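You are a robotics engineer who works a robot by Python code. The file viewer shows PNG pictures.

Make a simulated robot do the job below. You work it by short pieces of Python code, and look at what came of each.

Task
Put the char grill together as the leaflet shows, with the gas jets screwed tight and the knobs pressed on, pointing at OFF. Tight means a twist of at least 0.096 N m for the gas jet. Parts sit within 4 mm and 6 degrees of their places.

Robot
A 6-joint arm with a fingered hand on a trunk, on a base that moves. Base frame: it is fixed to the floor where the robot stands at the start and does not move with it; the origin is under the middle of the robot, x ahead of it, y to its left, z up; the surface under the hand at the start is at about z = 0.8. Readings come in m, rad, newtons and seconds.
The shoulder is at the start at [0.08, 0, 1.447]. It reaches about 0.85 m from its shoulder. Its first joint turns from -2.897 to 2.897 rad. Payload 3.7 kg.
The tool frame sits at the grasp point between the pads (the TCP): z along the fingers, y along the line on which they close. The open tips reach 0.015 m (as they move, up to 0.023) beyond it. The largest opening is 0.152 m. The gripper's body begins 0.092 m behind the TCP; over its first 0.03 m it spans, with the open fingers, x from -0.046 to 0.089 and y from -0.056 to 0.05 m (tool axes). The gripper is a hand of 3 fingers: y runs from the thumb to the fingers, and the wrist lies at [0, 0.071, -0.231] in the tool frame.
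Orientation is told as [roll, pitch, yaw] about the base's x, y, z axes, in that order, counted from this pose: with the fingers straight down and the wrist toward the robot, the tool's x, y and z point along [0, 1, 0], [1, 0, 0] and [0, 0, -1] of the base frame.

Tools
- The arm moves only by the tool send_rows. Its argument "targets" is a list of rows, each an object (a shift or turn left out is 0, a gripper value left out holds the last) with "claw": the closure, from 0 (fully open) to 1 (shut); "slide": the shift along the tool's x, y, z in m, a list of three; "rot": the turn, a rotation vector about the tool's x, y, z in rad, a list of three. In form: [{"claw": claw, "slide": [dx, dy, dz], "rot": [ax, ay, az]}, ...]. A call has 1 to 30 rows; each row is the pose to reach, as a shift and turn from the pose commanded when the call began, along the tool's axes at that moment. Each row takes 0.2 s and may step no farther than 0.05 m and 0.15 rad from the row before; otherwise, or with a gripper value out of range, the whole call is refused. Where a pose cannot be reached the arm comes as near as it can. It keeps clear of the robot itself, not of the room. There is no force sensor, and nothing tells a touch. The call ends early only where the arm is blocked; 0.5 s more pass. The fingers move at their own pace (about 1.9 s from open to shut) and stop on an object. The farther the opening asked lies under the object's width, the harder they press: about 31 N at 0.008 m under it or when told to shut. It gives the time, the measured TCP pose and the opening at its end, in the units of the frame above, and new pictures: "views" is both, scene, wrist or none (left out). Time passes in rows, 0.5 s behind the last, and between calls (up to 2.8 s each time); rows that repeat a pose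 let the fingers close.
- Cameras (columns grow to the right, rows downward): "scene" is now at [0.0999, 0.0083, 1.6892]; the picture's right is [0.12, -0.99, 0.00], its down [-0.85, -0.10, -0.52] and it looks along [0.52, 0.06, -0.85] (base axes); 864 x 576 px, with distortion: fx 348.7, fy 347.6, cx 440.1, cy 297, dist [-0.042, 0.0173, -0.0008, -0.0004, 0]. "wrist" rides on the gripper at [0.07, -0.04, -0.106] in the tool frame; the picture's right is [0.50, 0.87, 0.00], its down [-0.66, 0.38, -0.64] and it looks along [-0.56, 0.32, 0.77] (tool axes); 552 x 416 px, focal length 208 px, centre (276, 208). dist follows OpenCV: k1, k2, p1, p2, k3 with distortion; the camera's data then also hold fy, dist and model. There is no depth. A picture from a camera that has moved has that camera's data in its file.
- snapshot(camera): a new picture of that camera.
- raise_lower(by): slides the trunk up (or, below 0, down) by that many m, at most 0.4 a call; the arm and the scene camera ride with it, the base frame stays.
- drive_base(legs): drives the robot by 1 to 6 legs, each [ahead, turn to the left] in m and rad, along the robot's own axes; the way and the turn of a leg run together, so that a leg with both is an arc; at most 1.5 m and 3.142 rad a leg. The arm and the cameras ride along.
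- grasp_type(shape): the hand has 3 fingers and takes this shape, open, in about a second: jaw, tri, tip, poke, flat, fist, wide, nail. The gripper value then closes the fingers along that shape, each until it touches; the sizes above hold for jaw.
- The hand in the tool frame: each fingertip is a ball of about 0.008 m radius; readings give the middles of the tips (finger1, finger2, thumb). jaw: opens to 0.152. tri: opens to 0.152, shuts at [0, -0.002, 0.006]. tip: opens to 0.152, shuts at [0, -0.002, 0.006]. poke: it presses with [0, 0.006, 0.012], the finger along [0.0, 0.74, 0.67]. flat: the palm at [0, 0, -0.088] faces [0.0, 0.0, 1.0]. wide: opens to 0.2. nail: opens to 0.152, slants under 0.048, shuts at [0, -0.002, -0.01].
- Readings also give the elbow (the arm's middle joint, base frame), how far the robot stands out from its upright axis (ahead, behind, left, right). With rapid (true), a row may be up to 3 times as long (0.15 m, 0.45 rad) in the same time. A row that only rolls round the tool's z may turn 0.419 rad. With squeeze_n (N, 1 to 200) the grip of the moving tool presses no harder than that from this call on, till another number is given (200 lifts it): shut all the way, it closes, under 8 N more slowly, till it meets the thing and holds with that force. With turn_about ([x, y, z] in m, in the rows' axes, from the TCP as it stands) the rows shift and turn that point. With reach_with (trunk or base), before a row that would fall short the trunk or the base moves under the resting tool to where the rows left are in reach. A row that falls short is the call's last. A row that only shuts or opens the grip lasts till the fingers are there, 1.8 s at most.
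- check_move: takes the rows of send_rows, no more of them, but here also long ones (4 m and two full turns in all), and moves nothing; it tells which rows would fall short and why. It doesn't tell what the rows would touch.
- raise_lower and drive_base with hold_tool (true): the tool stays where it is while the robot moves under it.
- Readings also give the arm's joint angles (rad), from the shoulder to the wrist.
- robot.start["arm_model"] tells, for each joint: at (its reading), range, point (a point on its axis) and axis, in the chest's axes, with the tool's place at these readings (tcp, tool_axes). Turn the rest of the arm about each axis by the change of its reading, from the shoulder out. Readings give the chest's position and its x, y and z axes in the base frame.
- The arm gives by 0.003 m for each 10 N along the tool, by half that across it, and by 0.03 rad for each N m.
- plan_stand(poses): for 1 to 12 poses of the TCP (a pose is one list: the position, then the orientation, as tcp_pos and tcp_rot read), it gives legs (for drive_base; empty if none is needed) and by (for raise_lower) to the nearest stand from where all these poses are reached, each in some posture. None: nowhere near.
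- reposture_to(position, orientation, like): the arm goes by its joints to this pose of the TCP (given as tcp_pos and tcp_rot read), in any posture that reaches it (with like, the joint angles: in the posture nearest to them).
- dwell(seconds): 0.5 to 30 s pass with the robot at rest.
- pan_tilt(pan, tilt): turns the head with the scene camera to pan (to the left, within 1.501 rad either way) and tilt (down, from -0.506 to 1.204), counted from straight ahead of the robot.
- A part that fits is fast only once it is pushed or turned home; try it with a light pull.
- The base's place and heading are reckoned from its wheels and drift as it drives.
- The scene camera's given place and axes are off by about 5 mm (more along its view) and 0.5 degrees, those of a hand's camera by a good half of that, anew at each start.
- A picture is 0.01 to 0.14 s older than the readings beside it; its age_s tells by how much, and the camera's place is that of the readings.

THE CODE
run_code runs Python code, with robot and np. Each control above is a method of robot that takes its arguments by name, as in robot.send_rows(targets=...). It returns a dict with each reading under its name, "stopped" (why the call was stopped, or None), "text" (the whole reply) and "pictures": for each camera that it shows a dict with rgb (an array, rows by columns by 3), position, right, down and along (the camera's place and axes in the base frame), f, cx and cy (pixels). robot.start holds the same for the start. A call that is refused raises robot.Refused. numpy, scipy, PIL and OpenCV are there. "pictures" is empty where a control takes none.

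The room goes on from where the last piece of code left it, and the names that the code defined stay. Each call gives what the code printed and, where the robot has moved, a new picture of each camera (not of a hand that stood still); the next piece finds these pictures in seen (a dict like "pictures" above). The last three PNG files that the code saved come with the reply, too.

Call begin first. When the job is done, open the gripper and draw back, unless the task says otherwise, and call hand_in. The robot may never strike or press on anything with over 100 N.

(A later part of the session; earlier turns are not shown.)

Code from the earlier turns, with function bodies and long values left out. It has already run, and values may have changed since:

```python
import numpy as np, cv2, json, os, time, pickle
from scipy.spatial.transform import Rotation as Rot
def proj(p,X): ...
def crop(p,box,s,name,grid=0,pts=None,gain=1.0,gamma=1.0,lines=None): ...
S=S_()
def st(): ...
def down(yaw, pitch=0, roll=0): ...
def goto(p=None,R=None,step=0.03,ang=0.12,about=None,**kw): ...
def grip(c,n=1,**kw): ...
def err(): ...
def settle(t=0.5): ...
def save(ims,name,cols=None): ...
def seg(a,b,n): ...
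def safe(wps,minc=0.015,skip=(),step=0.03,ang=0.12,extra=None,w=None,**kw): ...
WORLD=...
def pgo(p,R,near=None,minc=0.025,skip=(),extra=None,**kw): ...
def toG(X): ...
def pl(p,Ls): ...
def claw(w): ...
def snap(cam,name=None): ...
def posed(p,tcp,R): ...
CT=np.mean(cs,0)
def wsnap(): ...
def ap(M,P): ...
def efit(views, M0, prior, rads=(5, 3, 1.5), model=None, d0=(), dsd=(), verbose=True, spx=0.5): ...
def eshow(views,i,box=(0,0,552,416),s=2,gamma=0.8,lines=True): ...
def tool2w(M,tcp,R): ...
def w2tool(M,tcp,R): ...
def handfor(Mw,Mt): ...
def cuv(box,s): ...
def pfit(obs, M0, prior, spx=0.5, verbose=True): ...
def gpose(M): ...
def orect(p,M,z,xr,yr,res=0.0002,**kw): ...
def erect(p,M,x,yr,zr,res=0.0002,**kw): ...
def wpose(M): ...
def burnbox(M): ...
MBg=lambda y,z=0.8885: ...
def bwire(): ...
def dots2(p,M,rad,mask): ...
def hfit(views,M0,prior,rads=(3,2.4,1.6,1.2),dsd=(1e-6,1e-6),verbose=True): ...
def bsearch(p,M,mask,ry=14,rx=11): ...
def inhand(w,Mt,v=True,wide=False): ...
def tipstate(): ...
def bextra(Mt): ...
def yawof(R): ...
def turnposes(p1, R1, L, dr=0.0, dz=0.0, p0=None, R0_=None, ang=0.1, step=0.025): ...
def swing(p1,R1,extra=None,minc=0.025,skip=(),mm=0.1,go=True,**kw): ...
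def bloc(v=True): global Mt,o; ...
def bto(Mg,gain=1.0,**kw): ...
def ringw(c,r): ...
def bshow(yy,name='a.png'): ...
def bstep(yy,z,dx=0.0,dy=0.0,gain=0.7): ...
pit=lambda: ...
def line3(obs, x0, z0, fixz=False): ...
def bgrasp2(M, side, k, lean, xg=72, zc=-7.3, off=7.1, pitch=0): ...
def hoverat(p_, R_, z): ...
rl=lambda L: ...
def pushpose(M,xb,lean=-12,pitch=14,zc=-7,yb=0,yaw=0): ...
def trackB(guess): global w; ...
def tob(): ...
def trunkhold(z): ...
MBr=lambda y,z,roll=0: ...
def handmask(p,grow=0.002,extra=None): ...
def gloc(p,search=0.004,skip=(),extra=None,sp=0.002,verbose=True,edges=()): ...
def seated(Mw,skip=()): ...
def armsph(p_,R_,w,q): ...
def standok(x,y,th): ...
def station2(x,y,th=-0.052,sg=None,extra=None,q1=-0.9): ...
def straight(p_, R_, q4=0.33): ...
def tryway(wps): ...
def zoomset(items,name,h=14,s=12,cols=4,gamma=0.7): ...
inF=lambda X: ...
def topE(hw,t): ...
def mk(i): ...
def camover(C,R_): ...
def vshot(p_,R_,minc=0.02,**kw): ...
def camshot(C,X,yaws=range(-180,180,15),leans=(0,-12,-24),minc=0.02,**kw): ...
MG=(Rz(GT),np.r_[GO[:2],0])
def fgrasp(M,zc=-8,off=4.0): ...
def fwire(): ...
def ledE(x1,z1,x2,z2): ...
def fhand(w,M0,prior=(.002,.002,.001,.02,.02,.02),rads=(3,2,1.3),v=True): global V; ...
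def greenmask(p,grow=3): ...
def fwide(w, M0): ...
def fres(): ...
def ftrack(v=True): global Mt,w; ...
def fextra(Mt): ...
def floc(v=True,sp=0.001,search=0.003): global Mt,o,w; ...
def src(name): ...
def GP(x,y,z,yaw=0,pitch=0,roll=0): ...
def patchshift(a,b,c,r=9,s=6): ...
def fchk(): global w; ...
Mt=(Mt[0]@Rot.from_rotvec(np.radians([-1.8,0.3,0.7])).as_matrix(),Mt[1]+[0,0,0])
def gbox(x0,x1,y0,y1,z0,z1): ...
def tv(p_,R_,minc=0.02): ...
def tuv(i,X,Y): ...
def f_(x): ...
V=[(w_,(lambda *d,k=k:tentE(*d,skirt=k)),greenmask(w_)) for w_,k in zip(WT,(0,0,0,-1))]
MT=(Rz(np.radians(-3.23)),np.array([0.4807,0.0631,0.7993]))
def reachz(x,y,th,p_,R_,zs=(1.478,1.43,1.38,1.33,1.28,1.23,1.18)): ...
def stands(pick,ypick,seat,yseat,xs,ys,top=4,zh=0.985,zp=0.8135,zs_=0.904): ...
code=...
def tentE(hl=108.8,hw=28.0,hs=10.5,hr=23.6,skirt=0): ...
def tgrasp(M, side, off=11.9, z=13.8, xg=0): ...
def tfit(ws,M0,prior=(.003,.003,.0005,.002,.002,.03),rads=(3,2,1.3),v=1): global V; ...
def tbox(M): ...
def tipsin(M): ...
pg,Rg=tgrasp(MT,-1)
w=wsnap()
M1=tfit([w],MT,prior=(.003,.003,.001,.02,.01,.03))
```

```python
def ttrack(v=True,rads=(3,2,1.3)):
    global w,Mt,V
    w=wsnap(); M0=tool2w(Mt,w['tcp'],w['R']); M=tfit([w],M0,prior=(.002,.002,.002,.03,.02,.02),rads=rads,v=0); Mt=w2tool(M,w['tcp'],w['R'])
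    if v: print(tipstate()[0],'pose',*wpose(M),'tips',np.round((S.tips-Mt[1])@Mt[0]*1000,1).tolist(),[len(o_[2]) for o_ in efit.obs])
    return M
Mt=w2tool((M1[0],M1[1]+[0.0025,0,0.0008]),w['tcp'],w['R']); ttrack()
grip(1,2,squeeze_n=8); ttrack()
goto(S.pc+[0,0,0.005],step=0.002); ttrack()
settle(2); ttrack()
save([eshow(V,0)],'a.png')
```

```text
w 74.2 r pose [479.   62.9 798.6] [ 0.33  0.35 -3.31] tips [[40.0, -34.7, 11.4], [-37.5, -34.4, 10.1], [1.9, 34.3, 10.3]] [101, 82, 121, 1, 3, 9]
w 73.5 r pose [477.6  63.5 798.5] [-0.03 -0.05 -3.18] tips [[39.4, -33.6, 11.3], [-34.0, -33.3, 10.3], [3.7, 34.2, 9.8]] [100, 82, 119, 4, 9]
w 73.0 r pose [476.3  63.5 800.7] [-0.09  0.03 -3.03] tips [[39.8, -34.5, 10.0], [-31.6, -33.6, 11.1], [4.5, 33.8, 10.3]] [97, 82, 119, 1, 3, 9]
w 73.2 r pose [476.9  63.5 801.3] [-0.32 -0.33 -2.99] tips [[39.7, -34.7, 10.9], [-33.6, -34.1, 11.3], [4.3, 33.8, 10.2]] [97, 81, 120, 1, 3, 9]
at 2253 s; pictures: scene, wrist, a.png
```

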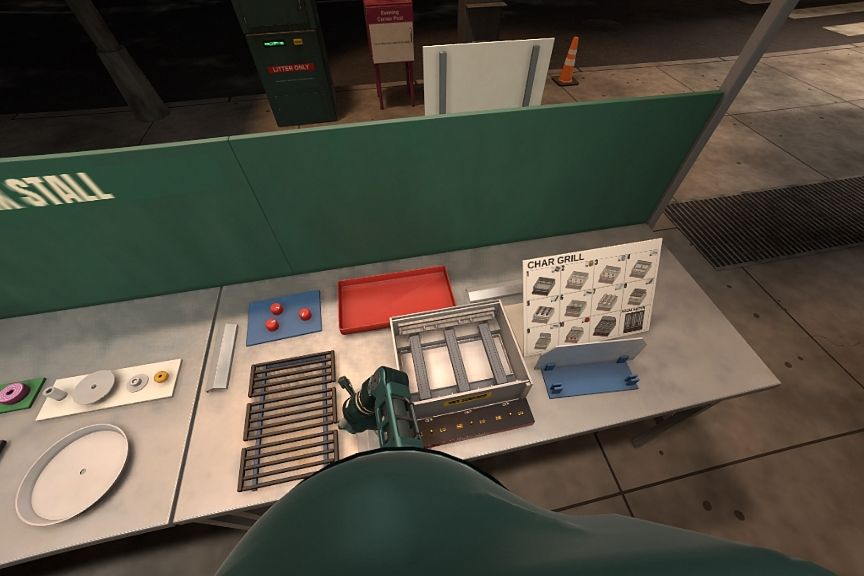

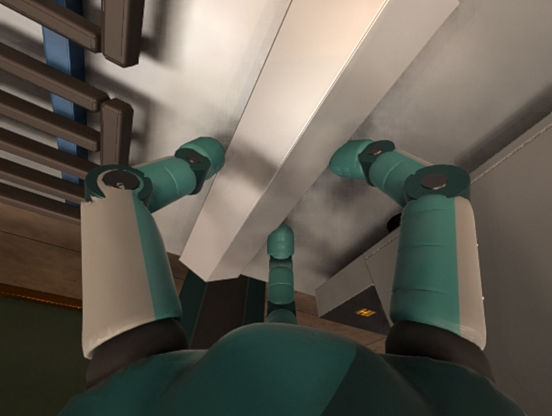

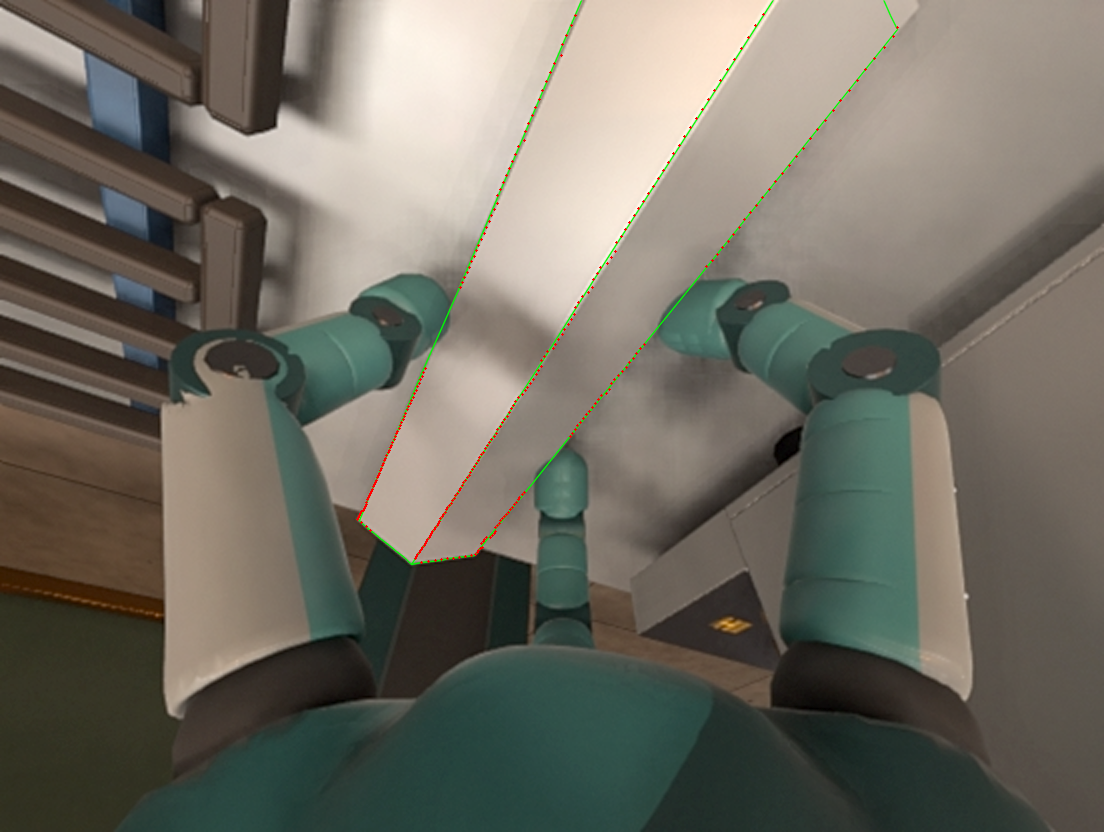

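```python
code='''
def tends(w_,M,rng=10):
    # slide the model along its length to where the end edges are strongest
    im=cv2.GaussianBlur(w_['rgb'].astype(np.float32),(0,0),0.7); m=greenmask(w_); best=(0,0)
    for dx in np.arange(-rng,rng+.01,0.25):
        sc=0
        for A,B in tentE()[3:]:
            A,B=ap(M,[np.add(A,(dx,0,0)),np.add(B,(dx,0,0))]); X=A+np.linspace(0.03,0.97,40)[:,None]*(B-A)
            if ((X-w_['position'])@w_['along']).min()<0.02: continue
            U=proj(w_,X); d=U[-1]-U[0]; L=np.linalg.norm(d); n=np.array([-d[1],d[0]])/L
            ok=(U>1.5).all(1)&(U[:,0]<549)&(U[:,1]<413)
            if not ok.any(): continue
            U=U[ok]; U=U[~m[U[:,1].astype(int),U[:,0].astype(int)].astype(bool)]
            if not len(U): continue
            g=lambda Q:cv2.remap(im,Q[None,:,0].astype(np.float32),Q[None,:,1].astype(np.float32),cv2.INTER_LINEAR)[0]
            sc+=np.minimum(np.linalg.norm(g(U+n)-g(U-n),axis=1),25).sum()*L/40
        if sc>best[0]: best=(sc,dx)
    return (M[0],ap(M,(best[1],0,0))[0]),best[1]
def ttrack(v=True,rads=(2.5,1.8,1.3),ends=False,pic=None):
    global w,Mt,V
    w=wsnap() if pic is None else pic; M=tool2w(Mt,w['tcp'],w['R'])
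    if ends: M,dx=tends(w,M); print('ends',dx)
    M=tfit([w],M,prior=(.002,.002,.002,.03,.02,.02),rads=rads,v=0); Mt=w2tool(M,w['tcp'],w['R'])
    if v: print(tipstate()[0],'pose',*wpose(M),'tips',np.round((S.tips-Mt[1])@Mt[0]*1000,1).tolist(),[len(o_[2]) for o_ in efit.obs])
    return M
'''
open('lib31.py','w').write(code); exec(code)
M=tool2w(Mt,w['tcp'],w['R']); c_=cuv((0,0),2)
M=pfit([(w,(108.8,-28,10.5),c_(919,8)),(w,(-108.8,28,10.5),c_(360,519)),(w,(-108.8,0,23.6),c_(413,564)),(w,[(108.8,28,10.5),(-108.8,28,10.5)],c_(581,0)),(w,[(108.8,-28,10.5),(-108.8,-28,10.5)],c_(570,438)),(w,[(108.8,0,23.6),(-108.8,0,23.6)],c_(773,0))],M,(.005,.003,.003,.03,.02,.02))
Mt=w2tool(M,w['tcp'],w['R']); ttrack(); wref=w
for i in range(3):
    settle(4); ttrack(); print(patchshift(wref,w,(182,258),6),patchshift(wref,w,(207,280),6))
save([eshow(V,0)],'a.png')
```

```text
pfit d [ 3.1 -0.3  1.4] [-0.58  0.05  0.1 ] res [-0.1 -0.1 -0.1  0.  -0.1 -0.3 -0.1  0.4  0.1]
w 73.2 r pose [478.   63.5 801.5] [-0.35 -0.15 -3.03] tips [[38.6, -34.7, 10.7], [-34.7, -34.2, 10.9], [3.2, 33.7, 10.0]] [99, 82, 121, 4, 9]
w 73.2 r pose [477.   63.5 801.3] [-0.28 -0.27 -2.99] tips [[39.6, -34.7, 10.9], [-33.7, -34.1, 11.3], [4.2, 33.7, 10.2]] [99, 82, 120, 4, 9]
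(0.0, 0.0, 1.0) (0.0, 0.0, 1.0)
w 73.2 r pose [477.6  63.6 801.4] [-0.13 -0.06 -2.99] tips [[39.0, -34.7, 11.1], [-34.3, -34.1, 11.1], [3.6, 33.7, 10.0]] [100, 82, 121, 1, 4, 9]
(0.0, 0.25, 1.0) (0.0, 0.25, 1.0)
w 73.2 r pose [476.7  63.6 801.2] [-0.19 -0.11 -2.93] tips [[39.9, -34.7, 10.4], [-33.5, -34.1, 11.4], [4.5, 33.8, 10.3]] [100, 83, 122, 4, 9]
(0.0, 0.5, 0.99) (0.25, 0.5, 1.0)
at 2265 s; pictures: scene, wrist, a.png
```

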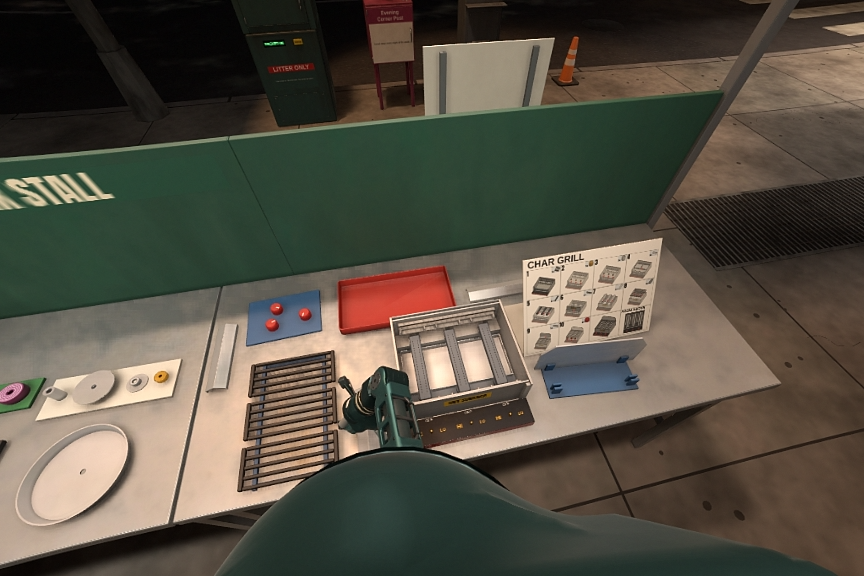

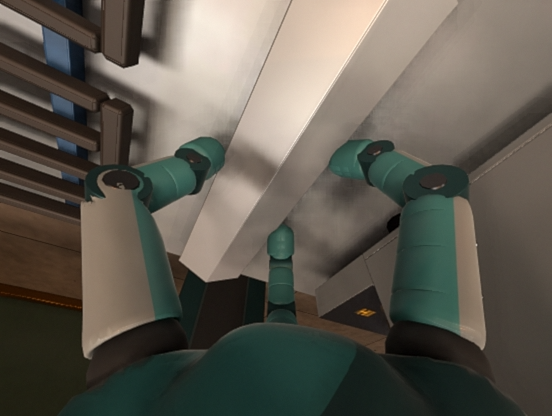

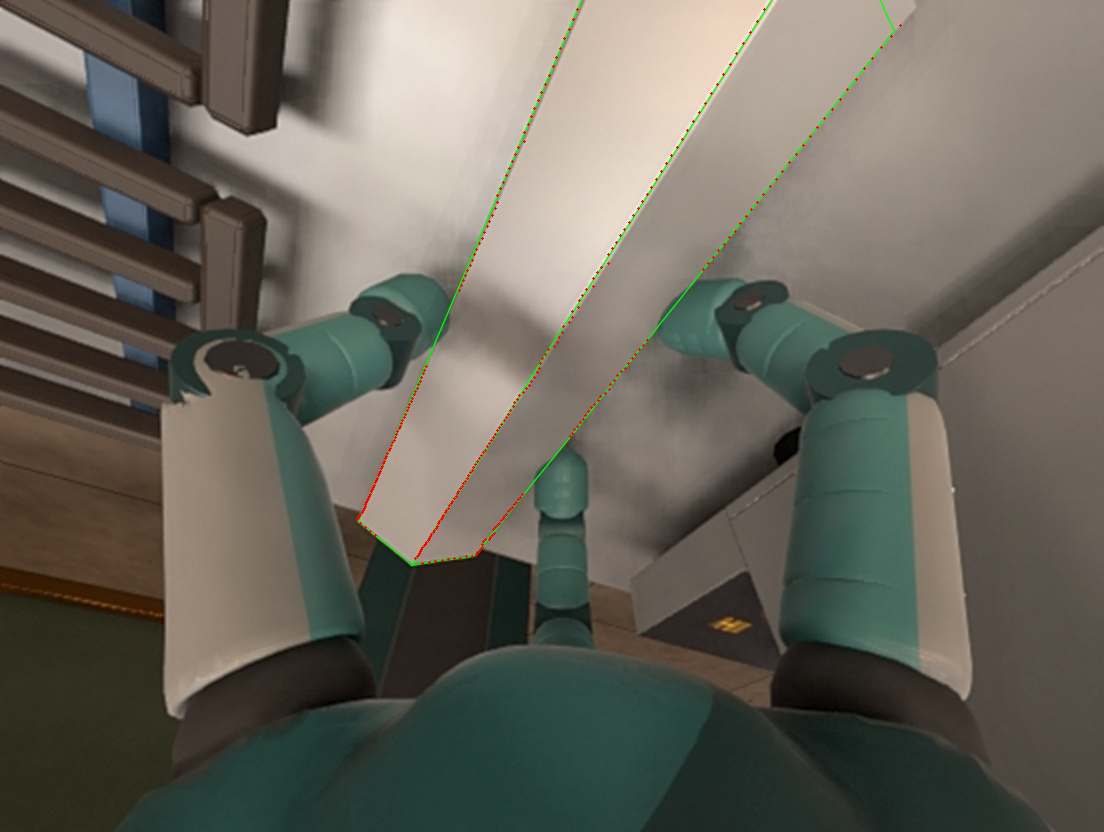

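```python
goto(S.pc+[0,0,-0.0035],step=0.002); ttrack(); print(np.round((S.p-S.pc)*1000,1))
w0=w
grip(1,1,squeeze_n=2); grip(claw(0.084),3); print(tipstate(),tipsin(MT)); 
grip(claw(0.092),1,squeeze_n=200); print(tipstate())
goto(S.pc+[0,0,0.07]); settle(); w=wsnap(); M1=tfit([w],MT); print(wpose(M1))
save([eshow(V,0)],'a.png')
```

```text
w 73.2 r pose [477.4  64.9 798.4] [-0.11 -0.2  -2.94] tips [[39.9, -34.0, 10.8], [-33.9, -34.1, 10.9], [4.1, 33.7, 9.9]] [99, 81, 120, 1, 4, 9]
[-1.2  1.3 -0.3]
('w 82.3 r', array([47. , 49.9, 49.6]), array([6.8, 5.5, 6.2])) [[40.4, -35.1, 9.0], [-42.9, -36.3, 10.3], [-0.2, 38.7, 9.6]]
('w 95.9 r', array([59.4, 56.9, 53.7]), array([5.6, 5.3, 6.4]))
efit d [-0.7  1.4  0.9] [0.02 0.07 0.19] dims [] sd [0.1 0.1 0.3] [0.11 0.11 0.12] []
(array([480. ,  64.5, 800.2]), array([ 0.02,  0.07, -3.04]))
at 2272 s; pictures: scene, wrist, a.png
```

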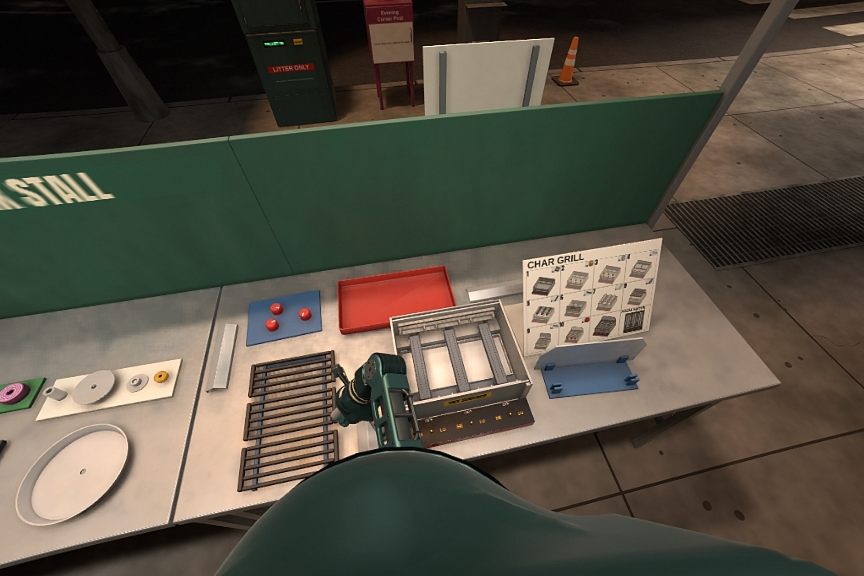

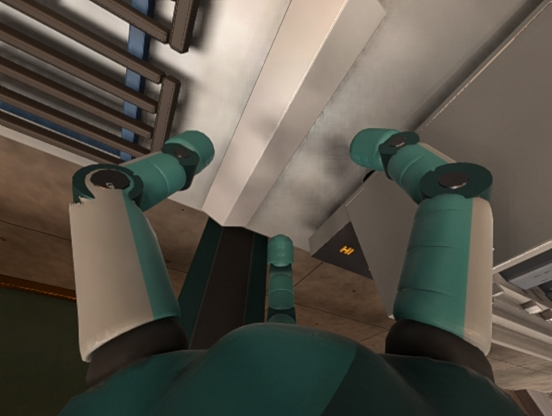

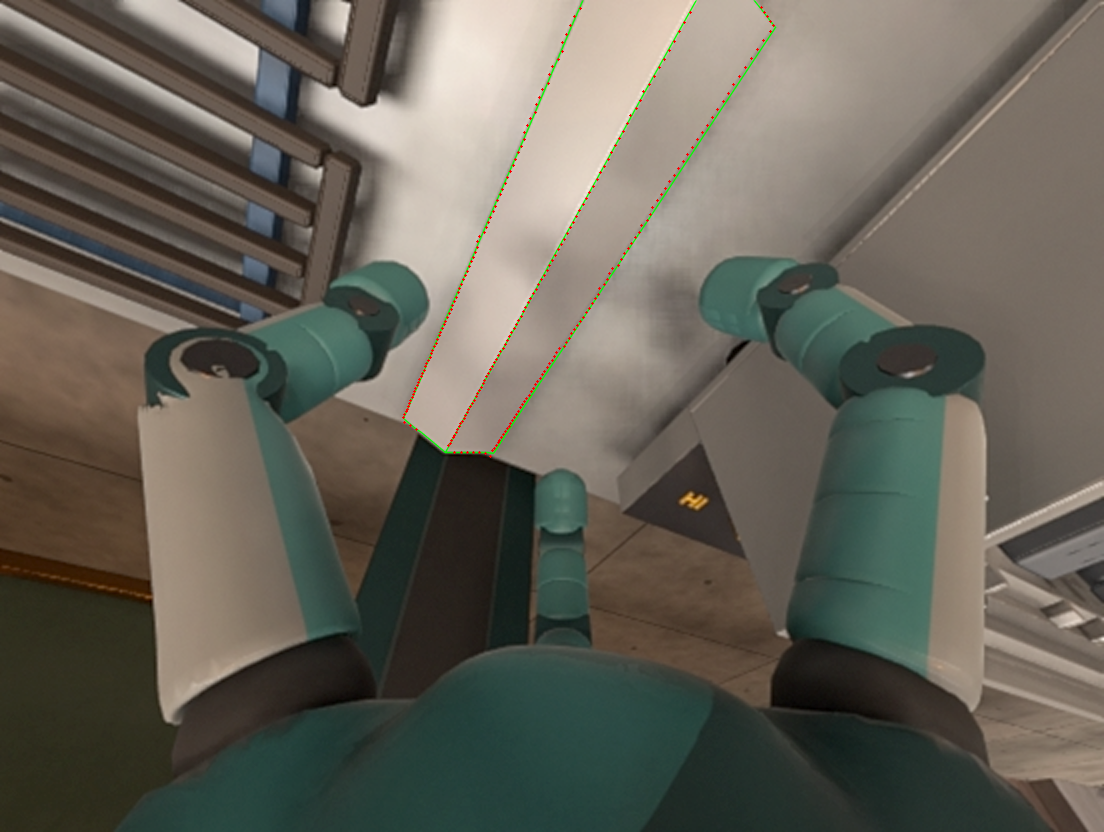

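```python
MT=(M1[0],np.r_[M1[1][:2],0.7998]); WORLD['tentA']=tbox(MT)
def TS(y,z=890,x=78,roll=0,yaw=0,pitch=0): return GP(x,y,z,yaw,pitch,roll)
ph,Rh=tgrasp(TS(0,961),-1)
safe([(np.r_[S.pc[:2],0.975],S.Rc),(ph,Rh)]); settle(); st()
o=gloc(snap('wrist'),search=0.004)
def seatlines():
    L=[[(x,-141,z),(x,141,z)] for x,z in ((-32.6,916.6),(-41.8,933.6),(-45.4,933.6),(-21.2,890),(188.7,917.5),(178,890),(197.5,934.5))]+[[(-45,y,934.5),(200,y,934.5)] for y in (153.7,-154.1)]
    return [seg(*ap(MG,l),10) for l in L]
def gshow(o,Ms=(),box=(0,0,552,416),s=2):
    L=seatlines()+[seg(*ap(M,e[:2]),6) for M in Ms for e in tentE()]
    return crop(o,box,s,None,gamma=0.8,lines=pl(o,L))
print(MG); save([gshow(o)],'a.png')
```

```text
t 2275.4 p [ 0.5796 -0.2123  0.9748] rpy [-0.003  0.001 -1.618] w 0.0926 q [ 0.585  0.679  0.     0.916  0.642 -1.901  1.197] chest [ 0.0647 -0.0266  1.4778] base [ 0.0647 -0.0266  0.0448]
gloc ['gbM#44', 'gbL#34', 'gbR#31'] med 0.11 shift [ 1.  -0.1  0.1  0.2 -0.6 -1.3] sd [0.18 0.19 0.16]
(array([[ 0.9987,  0.0506,  0.    ],
       [-0.0506,  0.9987, -0.    ],
       [-0.    ,  0.    ,  1.    ]]), array([ 0.5027, -0.1971,  0.    ]))
at 2275 s; pictures: scene, wrist, a.png
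```

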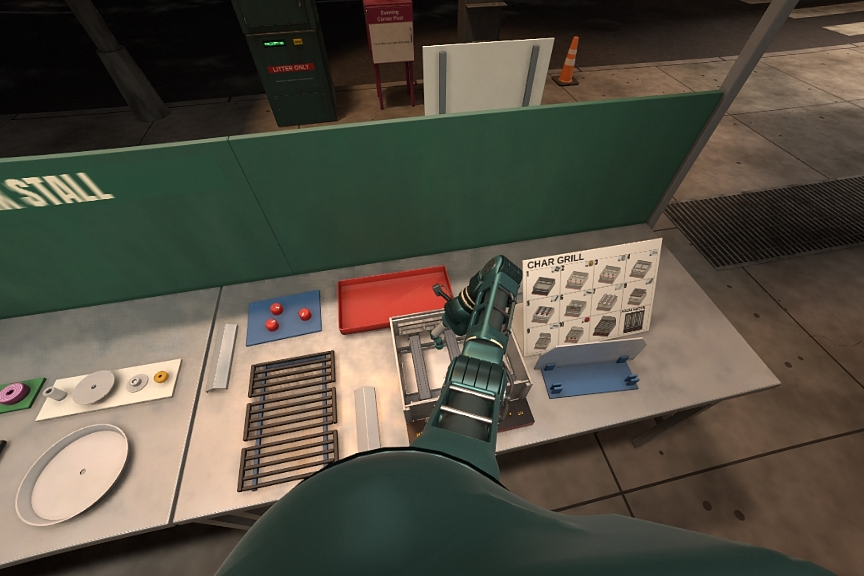

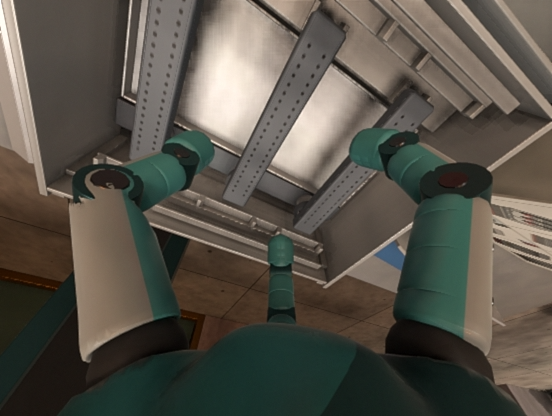

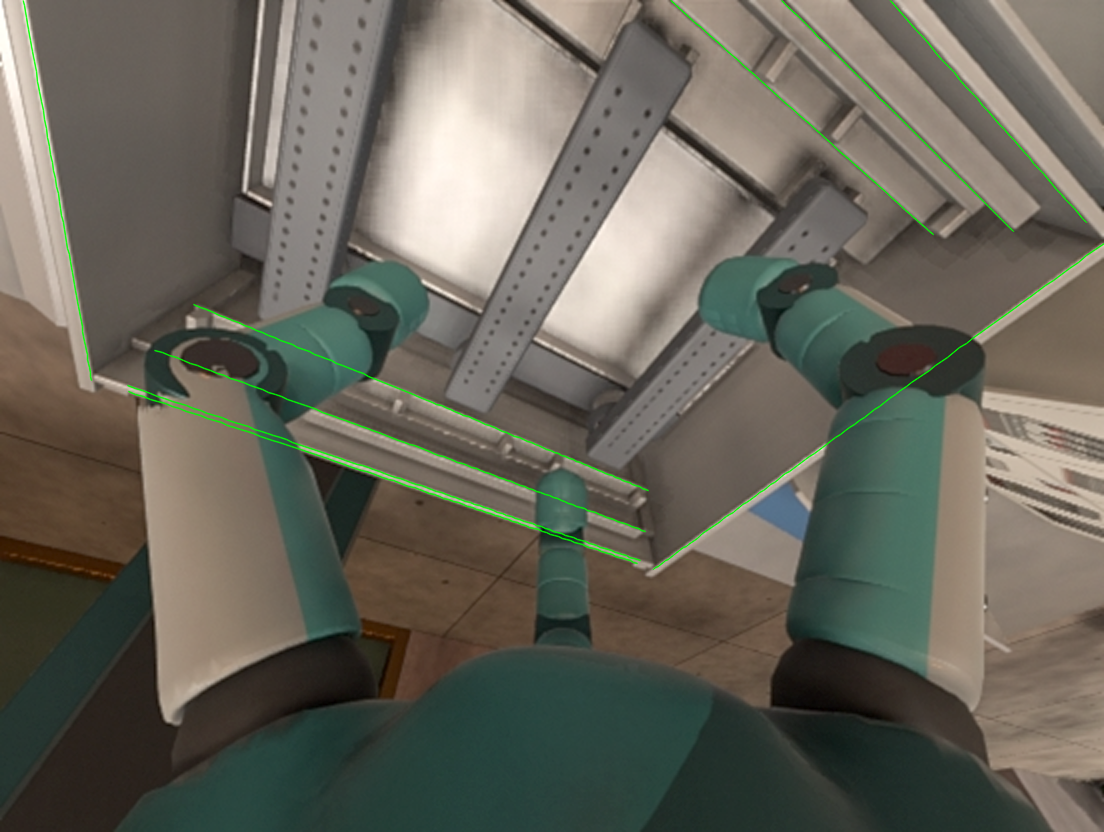

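```python
save([crop(o,(330,0,552,130),4,None,gamma=0.8),gshow(o,(),(330,0,552,130),4),crop(o,(140,170,340,300),4,None,gamma=0.7),gshow(o,(),(140,170,340,300),4)],'a.png',2)
print(toG(o['position'])*1000)
save([orect(o,MG,890,(165,215),(-150,10),0.0002,grid=0.01),orect(o,MG,899,(165,215),(-150,10),0.0002,grid=0.01),orect(o,MG,917.5,(165,215),(-150,10),0.0002,grid=0.01),orect(o,MG,899,(-55,-5),(-110,50),0.0002,grid=0.01,gamma=0.7),orect(o,MG,916.6,(-55,-5),(-110,50),0.0002,grid=0.01,gamma=0.7)],'b.png',1)
```

```text
[ 145.5088   30.2659 1081.8325]
at 2275 s; pictures: a.png
```

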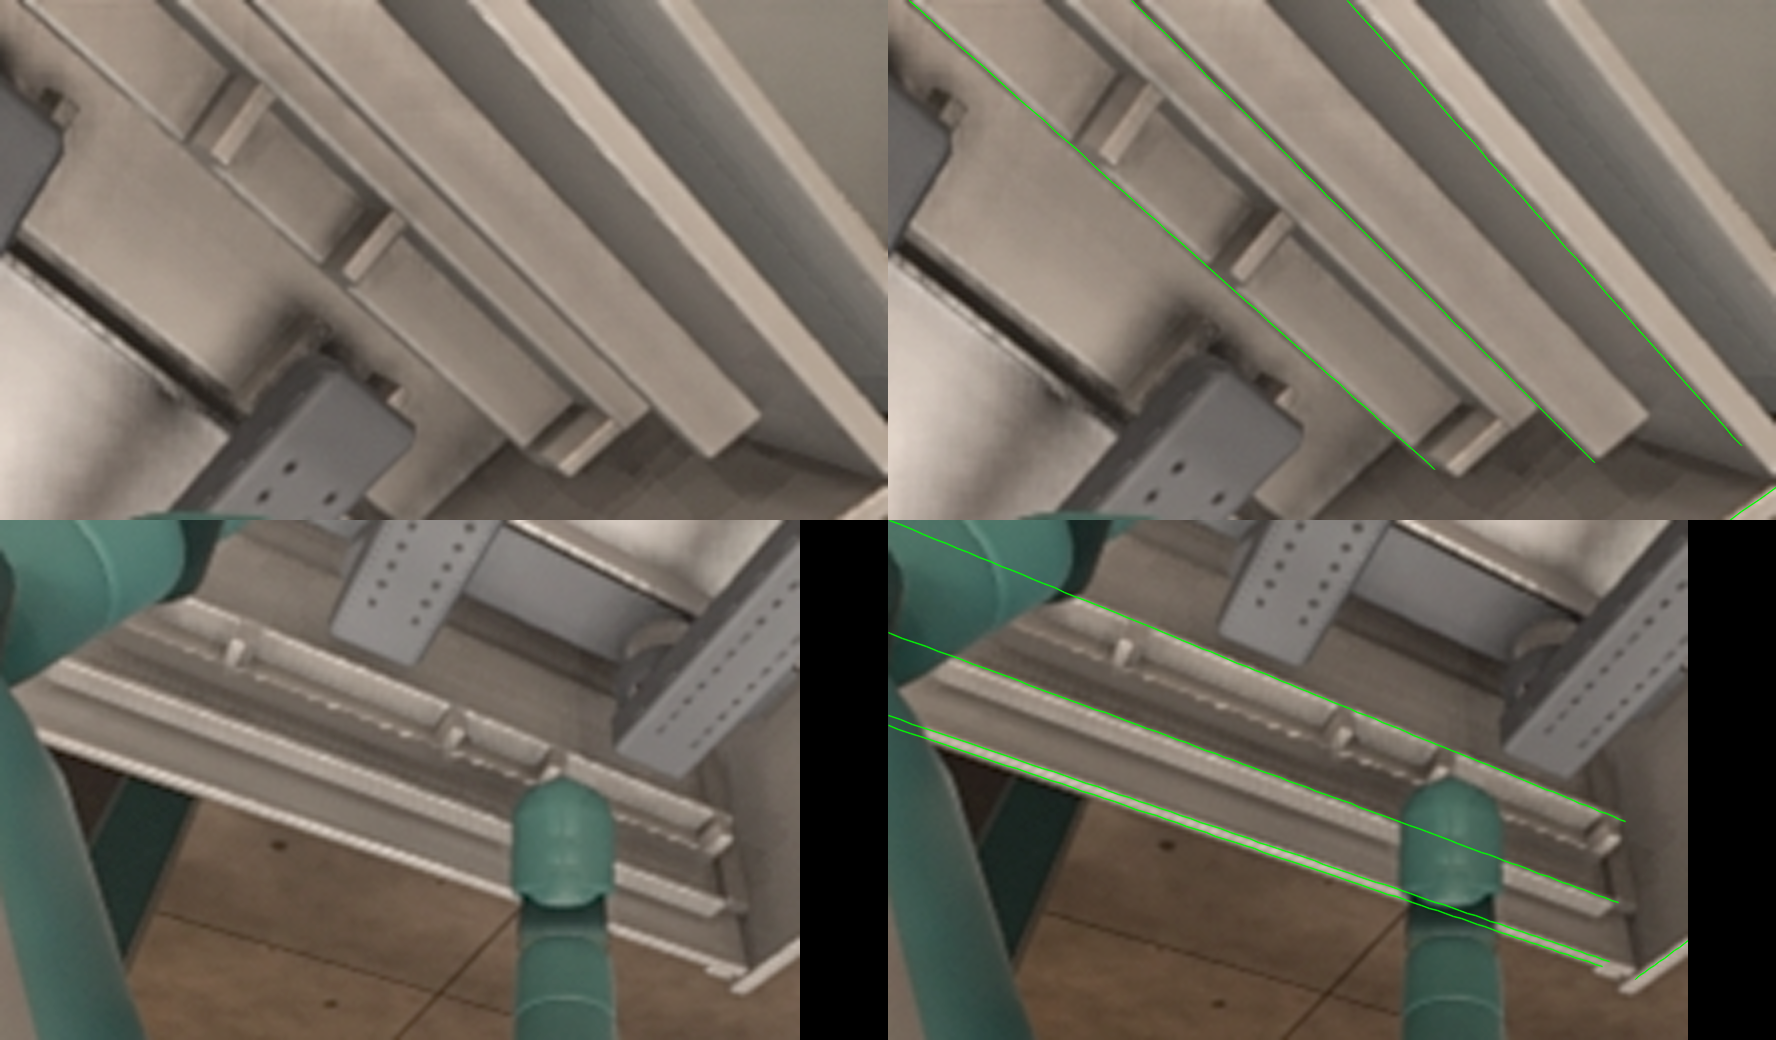

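```python
code='''
def tentE(hl=108.8,hw=28.0,hs=10.5,hr=23.6,skirt=0):
    E=[((-hl,y,hs),(hl,y,hs)) for y in (hw,-hw)]+[((-hl,0,hr),(hl,0,hr))]+[((x,y,hs),(x,0,hr)) for x in (hl,-hl) for y in (hw,-hw)]
    return E
def tentE2(): return [e if i<3 else e+({'thr':1.8,'sp':1.5},) for i,e in enumerate(tentE())]
def tfit(ws,M0,prior=(.003,.003,.0005,.002,.002,.03),rads=(3,2,1.3),v=1):
    global V
    V=[(w_,tentE2(),greenmask(w_)) for w_ in ws]
    return efit(V,M0,prior,rads=rads,verbose=v)
def ttrack(v=True,rads=(2.5,1.8,1.3),ends=False,pic=None,sx=0.0002):
    global w,Mt,V
    w=wsnap() if pic is None else pic; M=tool2w(Mt,w['tcp'],w['R'])
    if ends: M,dx=tends(w,M,5); print('ends',dx)
    M=tfit([w],M,prior=(sx,.001,.001,.015,.01,.01),rads=rads,v=0); Mt=w2tool(M,w['tcp'],w['R'])
    if v: print(tipstate()[0],'pose',*wpose(M),'tips',np.round((S.tips-Mt[1])@Mt[0]*1000,1).tolist(),[len(o_[2]) for o_ in efit.obs])
    return M
def ttouch(pg,Rg):
    # down till the tips stand on the table
    goto(pg+[0,0,0.006],Rg,step=0.015); settle(); e=S.p-S.pc; pg=pg-[e[0],e[1],0]; z0=e[2]
    for dz in (0.003,0.0015,0.0005,-0.0005,-0.0015,-0.0025):
        zp=S.p[2]; goto(pg+[0,0,dz],step=0.004)
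        if dz<0.001 and zp-S.p[2]<0.0005 and S.p[2]-S.pc[2]>0.0007: break
    print('touch dz',dz,np.round((S.p-S.pc)*1000,1))
    lag=S.p[2]-S.pc[2]
    if lag>0.0012: goto(S.pc+[0,0,lag-0.001])
def tclose(M,sq=8):
    global Mt,w
    grip(1,4,squeeze_n=5); print(tipstate()); grip(1,2,squeeze_n=sq)
    w=wsnap(); Mt=w2tool(M,w['tcp'],w['R']); ttrack(sx=0.002,ends=True)
'''
open('lib32.py','w').write(code); exec(code)
pg,Rg=tgrasp(MT,-1,z=13.6)
safe([(np.r_[pg[:2],0.975],Rg),(pg+[0,0,0.05],Rg)]); grip(claw(0.096),1); settle(); w=wsnap(); M1=tfit([w],MT); print(wpose(M1))
MT=(M1[0],np.r_[M1[1][:2],0.7998]); pg,Rg=tgrasp(MT,-1,z=13.6)
ttouch(pg,Rg); print(tipsin(MT)); tclose(MT)
goto(S.pc+[0,0,0.012],step=0.003); ttrack(sx=0.002,ends=True)
save([eshow(V,0)],'a.png')
```

```text
efit d [ 0.5 -0.6  0.6] [0.02 0.07 0.04] dims [] sd [0.1 0.1 0.2] [0.11 0.11 0.11] []
(array([480.5,  64. , 800.4]), array([ 0.04,  0.15, -3.01]))
touch dz 0.0005 [-0.3  0.4  1.1]
[[51.1, -40.3, 9.4], [-47.3, -40.1, 8.9], [1.8, 44.1, 9.1]]
('w 78.5 r', array([44.6, 46.2, 49.4]), array([6.2, 5.8, 5.9]))
ends 2.25
w 77.0 r pose [481.5  65.5 798.7] [ 0.64  0.77 -3.23] tips [[38.9, -35.2, 10.7], [-37.5, -34.5, 9.3], [0.8, 36.0, 8.9]] [107, 78, 123, 2, 7, 20]
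ends 2.75
w 71.3 r pose [479.4  66.8 809.2] [ 0.28  0.62 -3.56] tips [[34.6, -33.9, 10.8], [-31.9, -34.5, 10.9], [1.3, 34.3, 10.0]] [100, 85, 123, 3, 10, 17]
at 2286 s; pictures: scene, wrist, a.png
```

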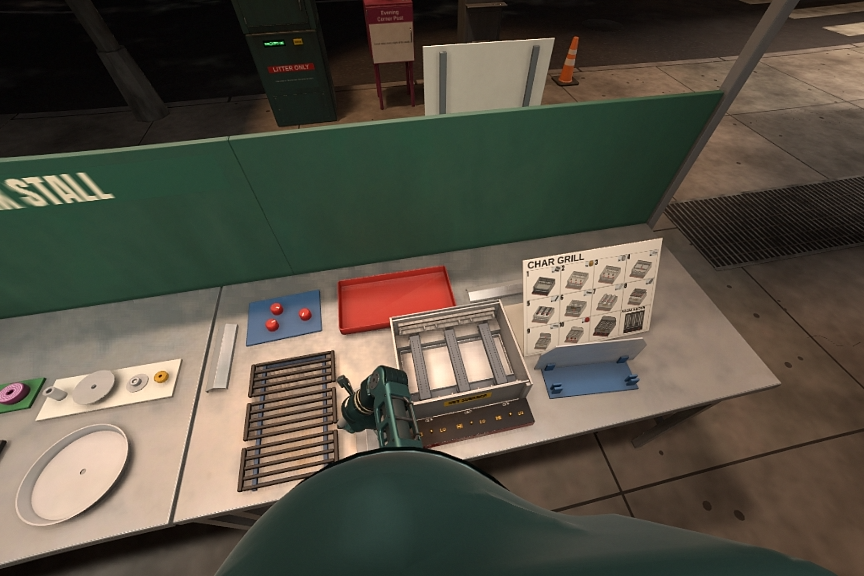

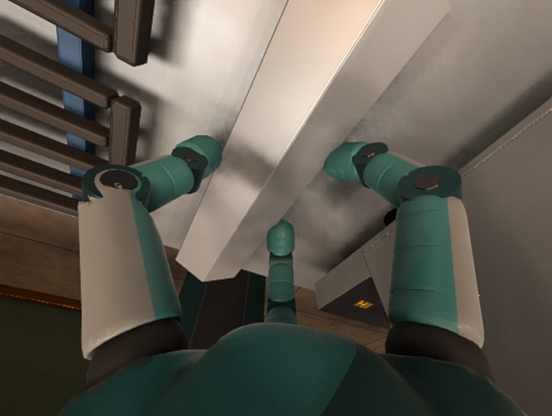

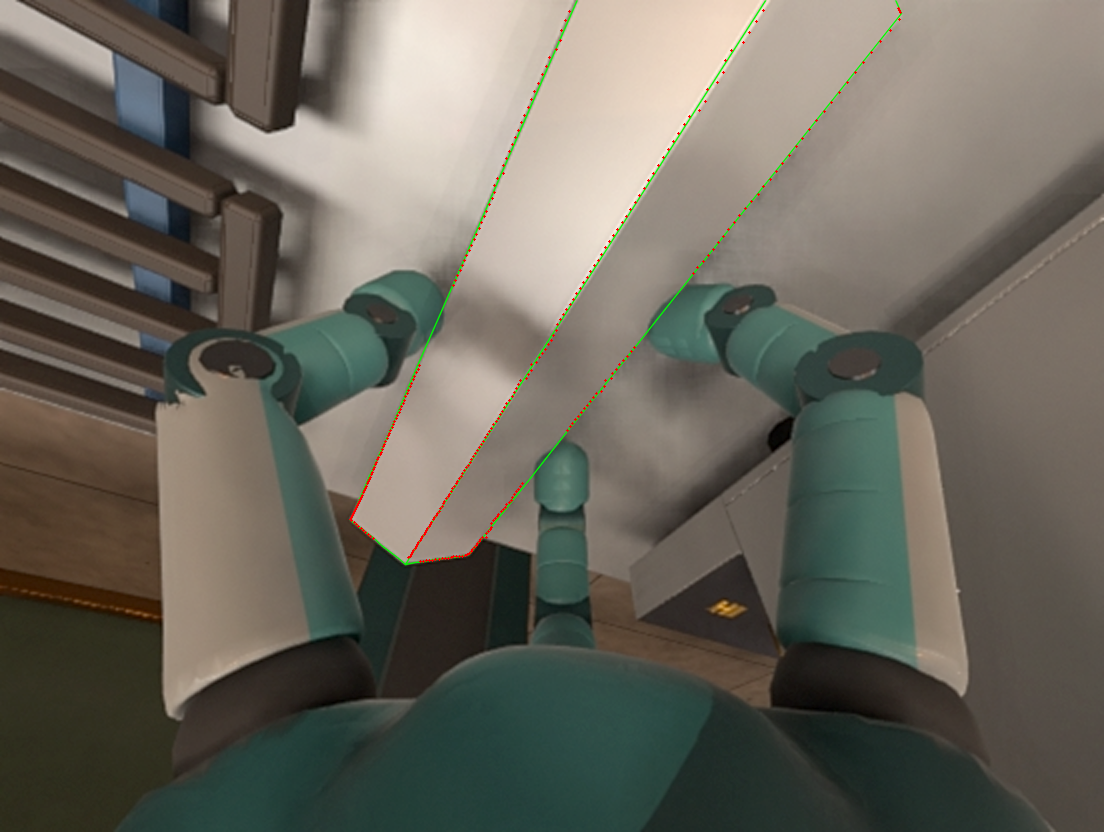

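```python
code='''
def textra(Mt,r=0.006): return np.c_[ap(Mt,[(x,y,z) for x in np.linspace(-104,104,27) for y,z in ((-23,5),(23,5),(-15,12),(15,12),(-7,16),(7,16),(0,19))]),np.full(189,r)]
def tloc(v=True,sp=0.001,search=0.003,**kw):
    global o,w,Mt
    w=snap('wrist')
    try: o=gloc(w,search=search,extra=textra(Mt,0.008),sp=sp,verbose=False); F=list(o['F'])
    except RuntimeError: o=posed(w,(w['tcp']+w['position']-w['R']@CT)/2,w['R']); o['dx']=np.zeros(6); F=[]
    M=ttrack(v=False,pic=o,**kw); g=lambda P:np.round(toG(ap(M,P)[0])*1000,1)
    if v: print(F,np.round(o['dx'][:3]*1000,1),'\\n  front',g((-108.8,0,0)),'rear',g((108.8,0,0)),'rot',gpose(M)[1],tipstate()[0],'tips',np.round((S.tips-Mt[1])@Mt[0]*1000,1).tolist(),'lag %.1f'%((S.p[2]-S.pc[2])*1000))
    return M
'''
open('lib33.py','w').write(code); exec(code)
del WORLD['tentA']
ph,Rh=handfor(TS(0,955),Mt)
safe([(np.r_[S.pc[:2],ph[2]+0.004],S.Rc),(ph,Rh)],extra=textra(Mt),minc=0.0,step=0.025); settle(); M=tloc(sp=0.002,search=0.004,sx=0.001)
save([gshow(o,[M])],'a.png')
```

```text
['gbL#33', 'gbR#30'] [0.4 0.  0.2] 
  front [-32.5  -0.8 955.2] rear [185.1  -1.3 954.8] rot [-0.4   0.08 -0.13] w 71.3 r tips [[34.6, -34.3, 10.8], [-31.8, -34.6, 10.5], [1.5, 34.1, 9.8]] lag -0.1
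at 2291 s; pictures: scene, wrist, a.png
```

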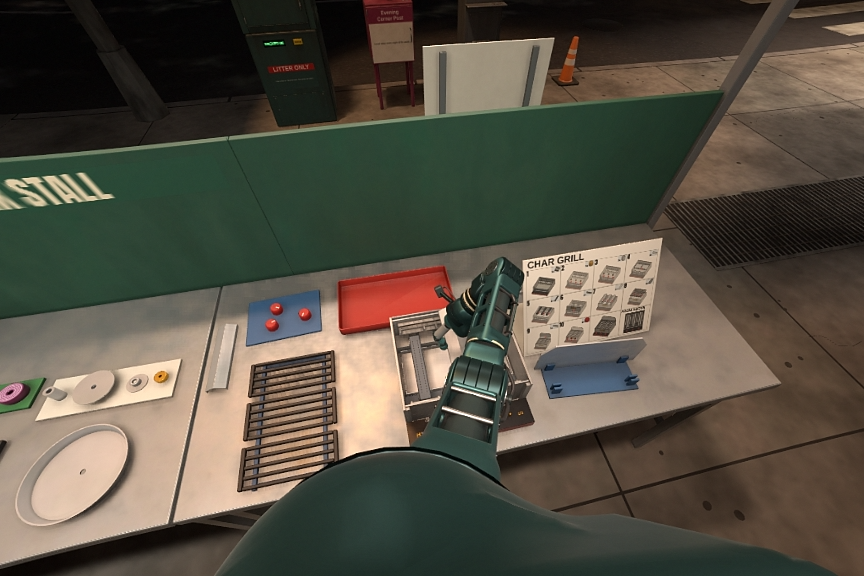

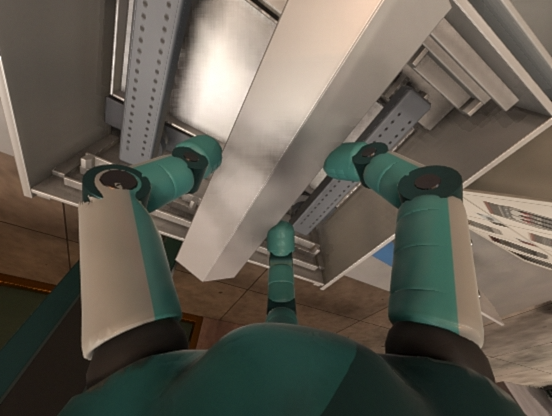

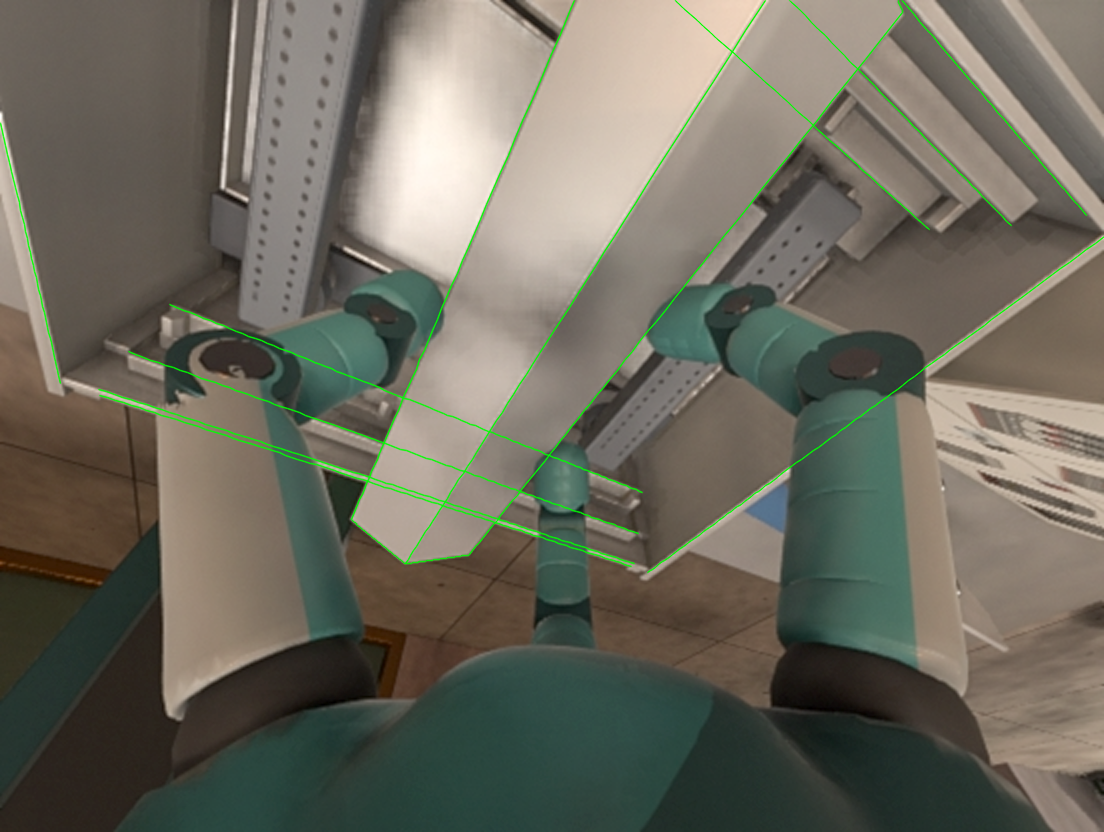

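```python
def tdesc(y,zs,roll=0,x=78.1,gain=0.8):
    global M
    for z in zs:
        R0_=Mt[0].copy(); bto(TS(y,z,x=x,roll=roll),gain=gain,step=0.008); M=tloc(sx=0.0005)
        d=np.degrees(Rot.from_matrix(R0_.T@Mt[0]).as_rotvec())
        if abs(d[1])>0.7 or abs(d[2])>1: print('turned in hand',np.round(d,1)); return False
    return True
tdesc(0,(935,922),gain=0.9)
c=toG(M[1])*1000
if abs(c[0]-78.1)>0.8: tdesc(0,(921,),gain=0.7)
c=toG(M[1])*1000
if abs(c[0]-78.1)<=1.0: tdesc(0,(914,903),gain=0.6)
save([gshow(o,[M])],'a.png')
```

```text
['gbL#31', 'gbR#31'] [-0.6 -0.1  0.5] 
  front [-30.9  -0.3 935.1] rear [186.7   0.8 935.7] rot [ 0.23 -0.16  0.3 ] w 71.5 r tips [[34.5, -34.3, 10.9], [-31.9, -34.6, 10.7], [1.5, 34.1, 9.7]] lag -1.0
['gbL#30', 'gbR#31'] [0.6 0.3 0.7] 
  front [-30.4   0.4 921.7] rear [187.2  -0.2 922.3] rot [ 0.19 -0.15 -0.17] w 71.4 r tips [[34.1, -33.9, 10.0], [-31.7, -34.3, 9.3], [1.6, 34.1, 9.8]] lag -0.2
['gbL#29', 'gbR#32'] [ 0.2 -0.3  0.4] 
  front [-31.7   1.9 912.7] rear [185.9   1.5 913.7] rot [ 0.24 -0.28 -0.12] w 71.3 r tips [[34.1, -33.9, 9.9], [-31.7, -34.3, 9.4], [1.6, 34.1, 9.7]] lag -0.9
['gbL#29', 'gbR#31'] [-0.2 -0.   0.4] 
  front [-32.2   0.5 902.8] rear [185.4  -0.  903.6] rot [-0.32 -0.21 -0.14] w 70.9 r tips [[34.2, -34.0, 9.9], [-31.6, -34.3, 9.5], [1.7, 34.1, 9.9]] lag -0.1
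at 2295 s; pictures: scene, wrist, a.png
```

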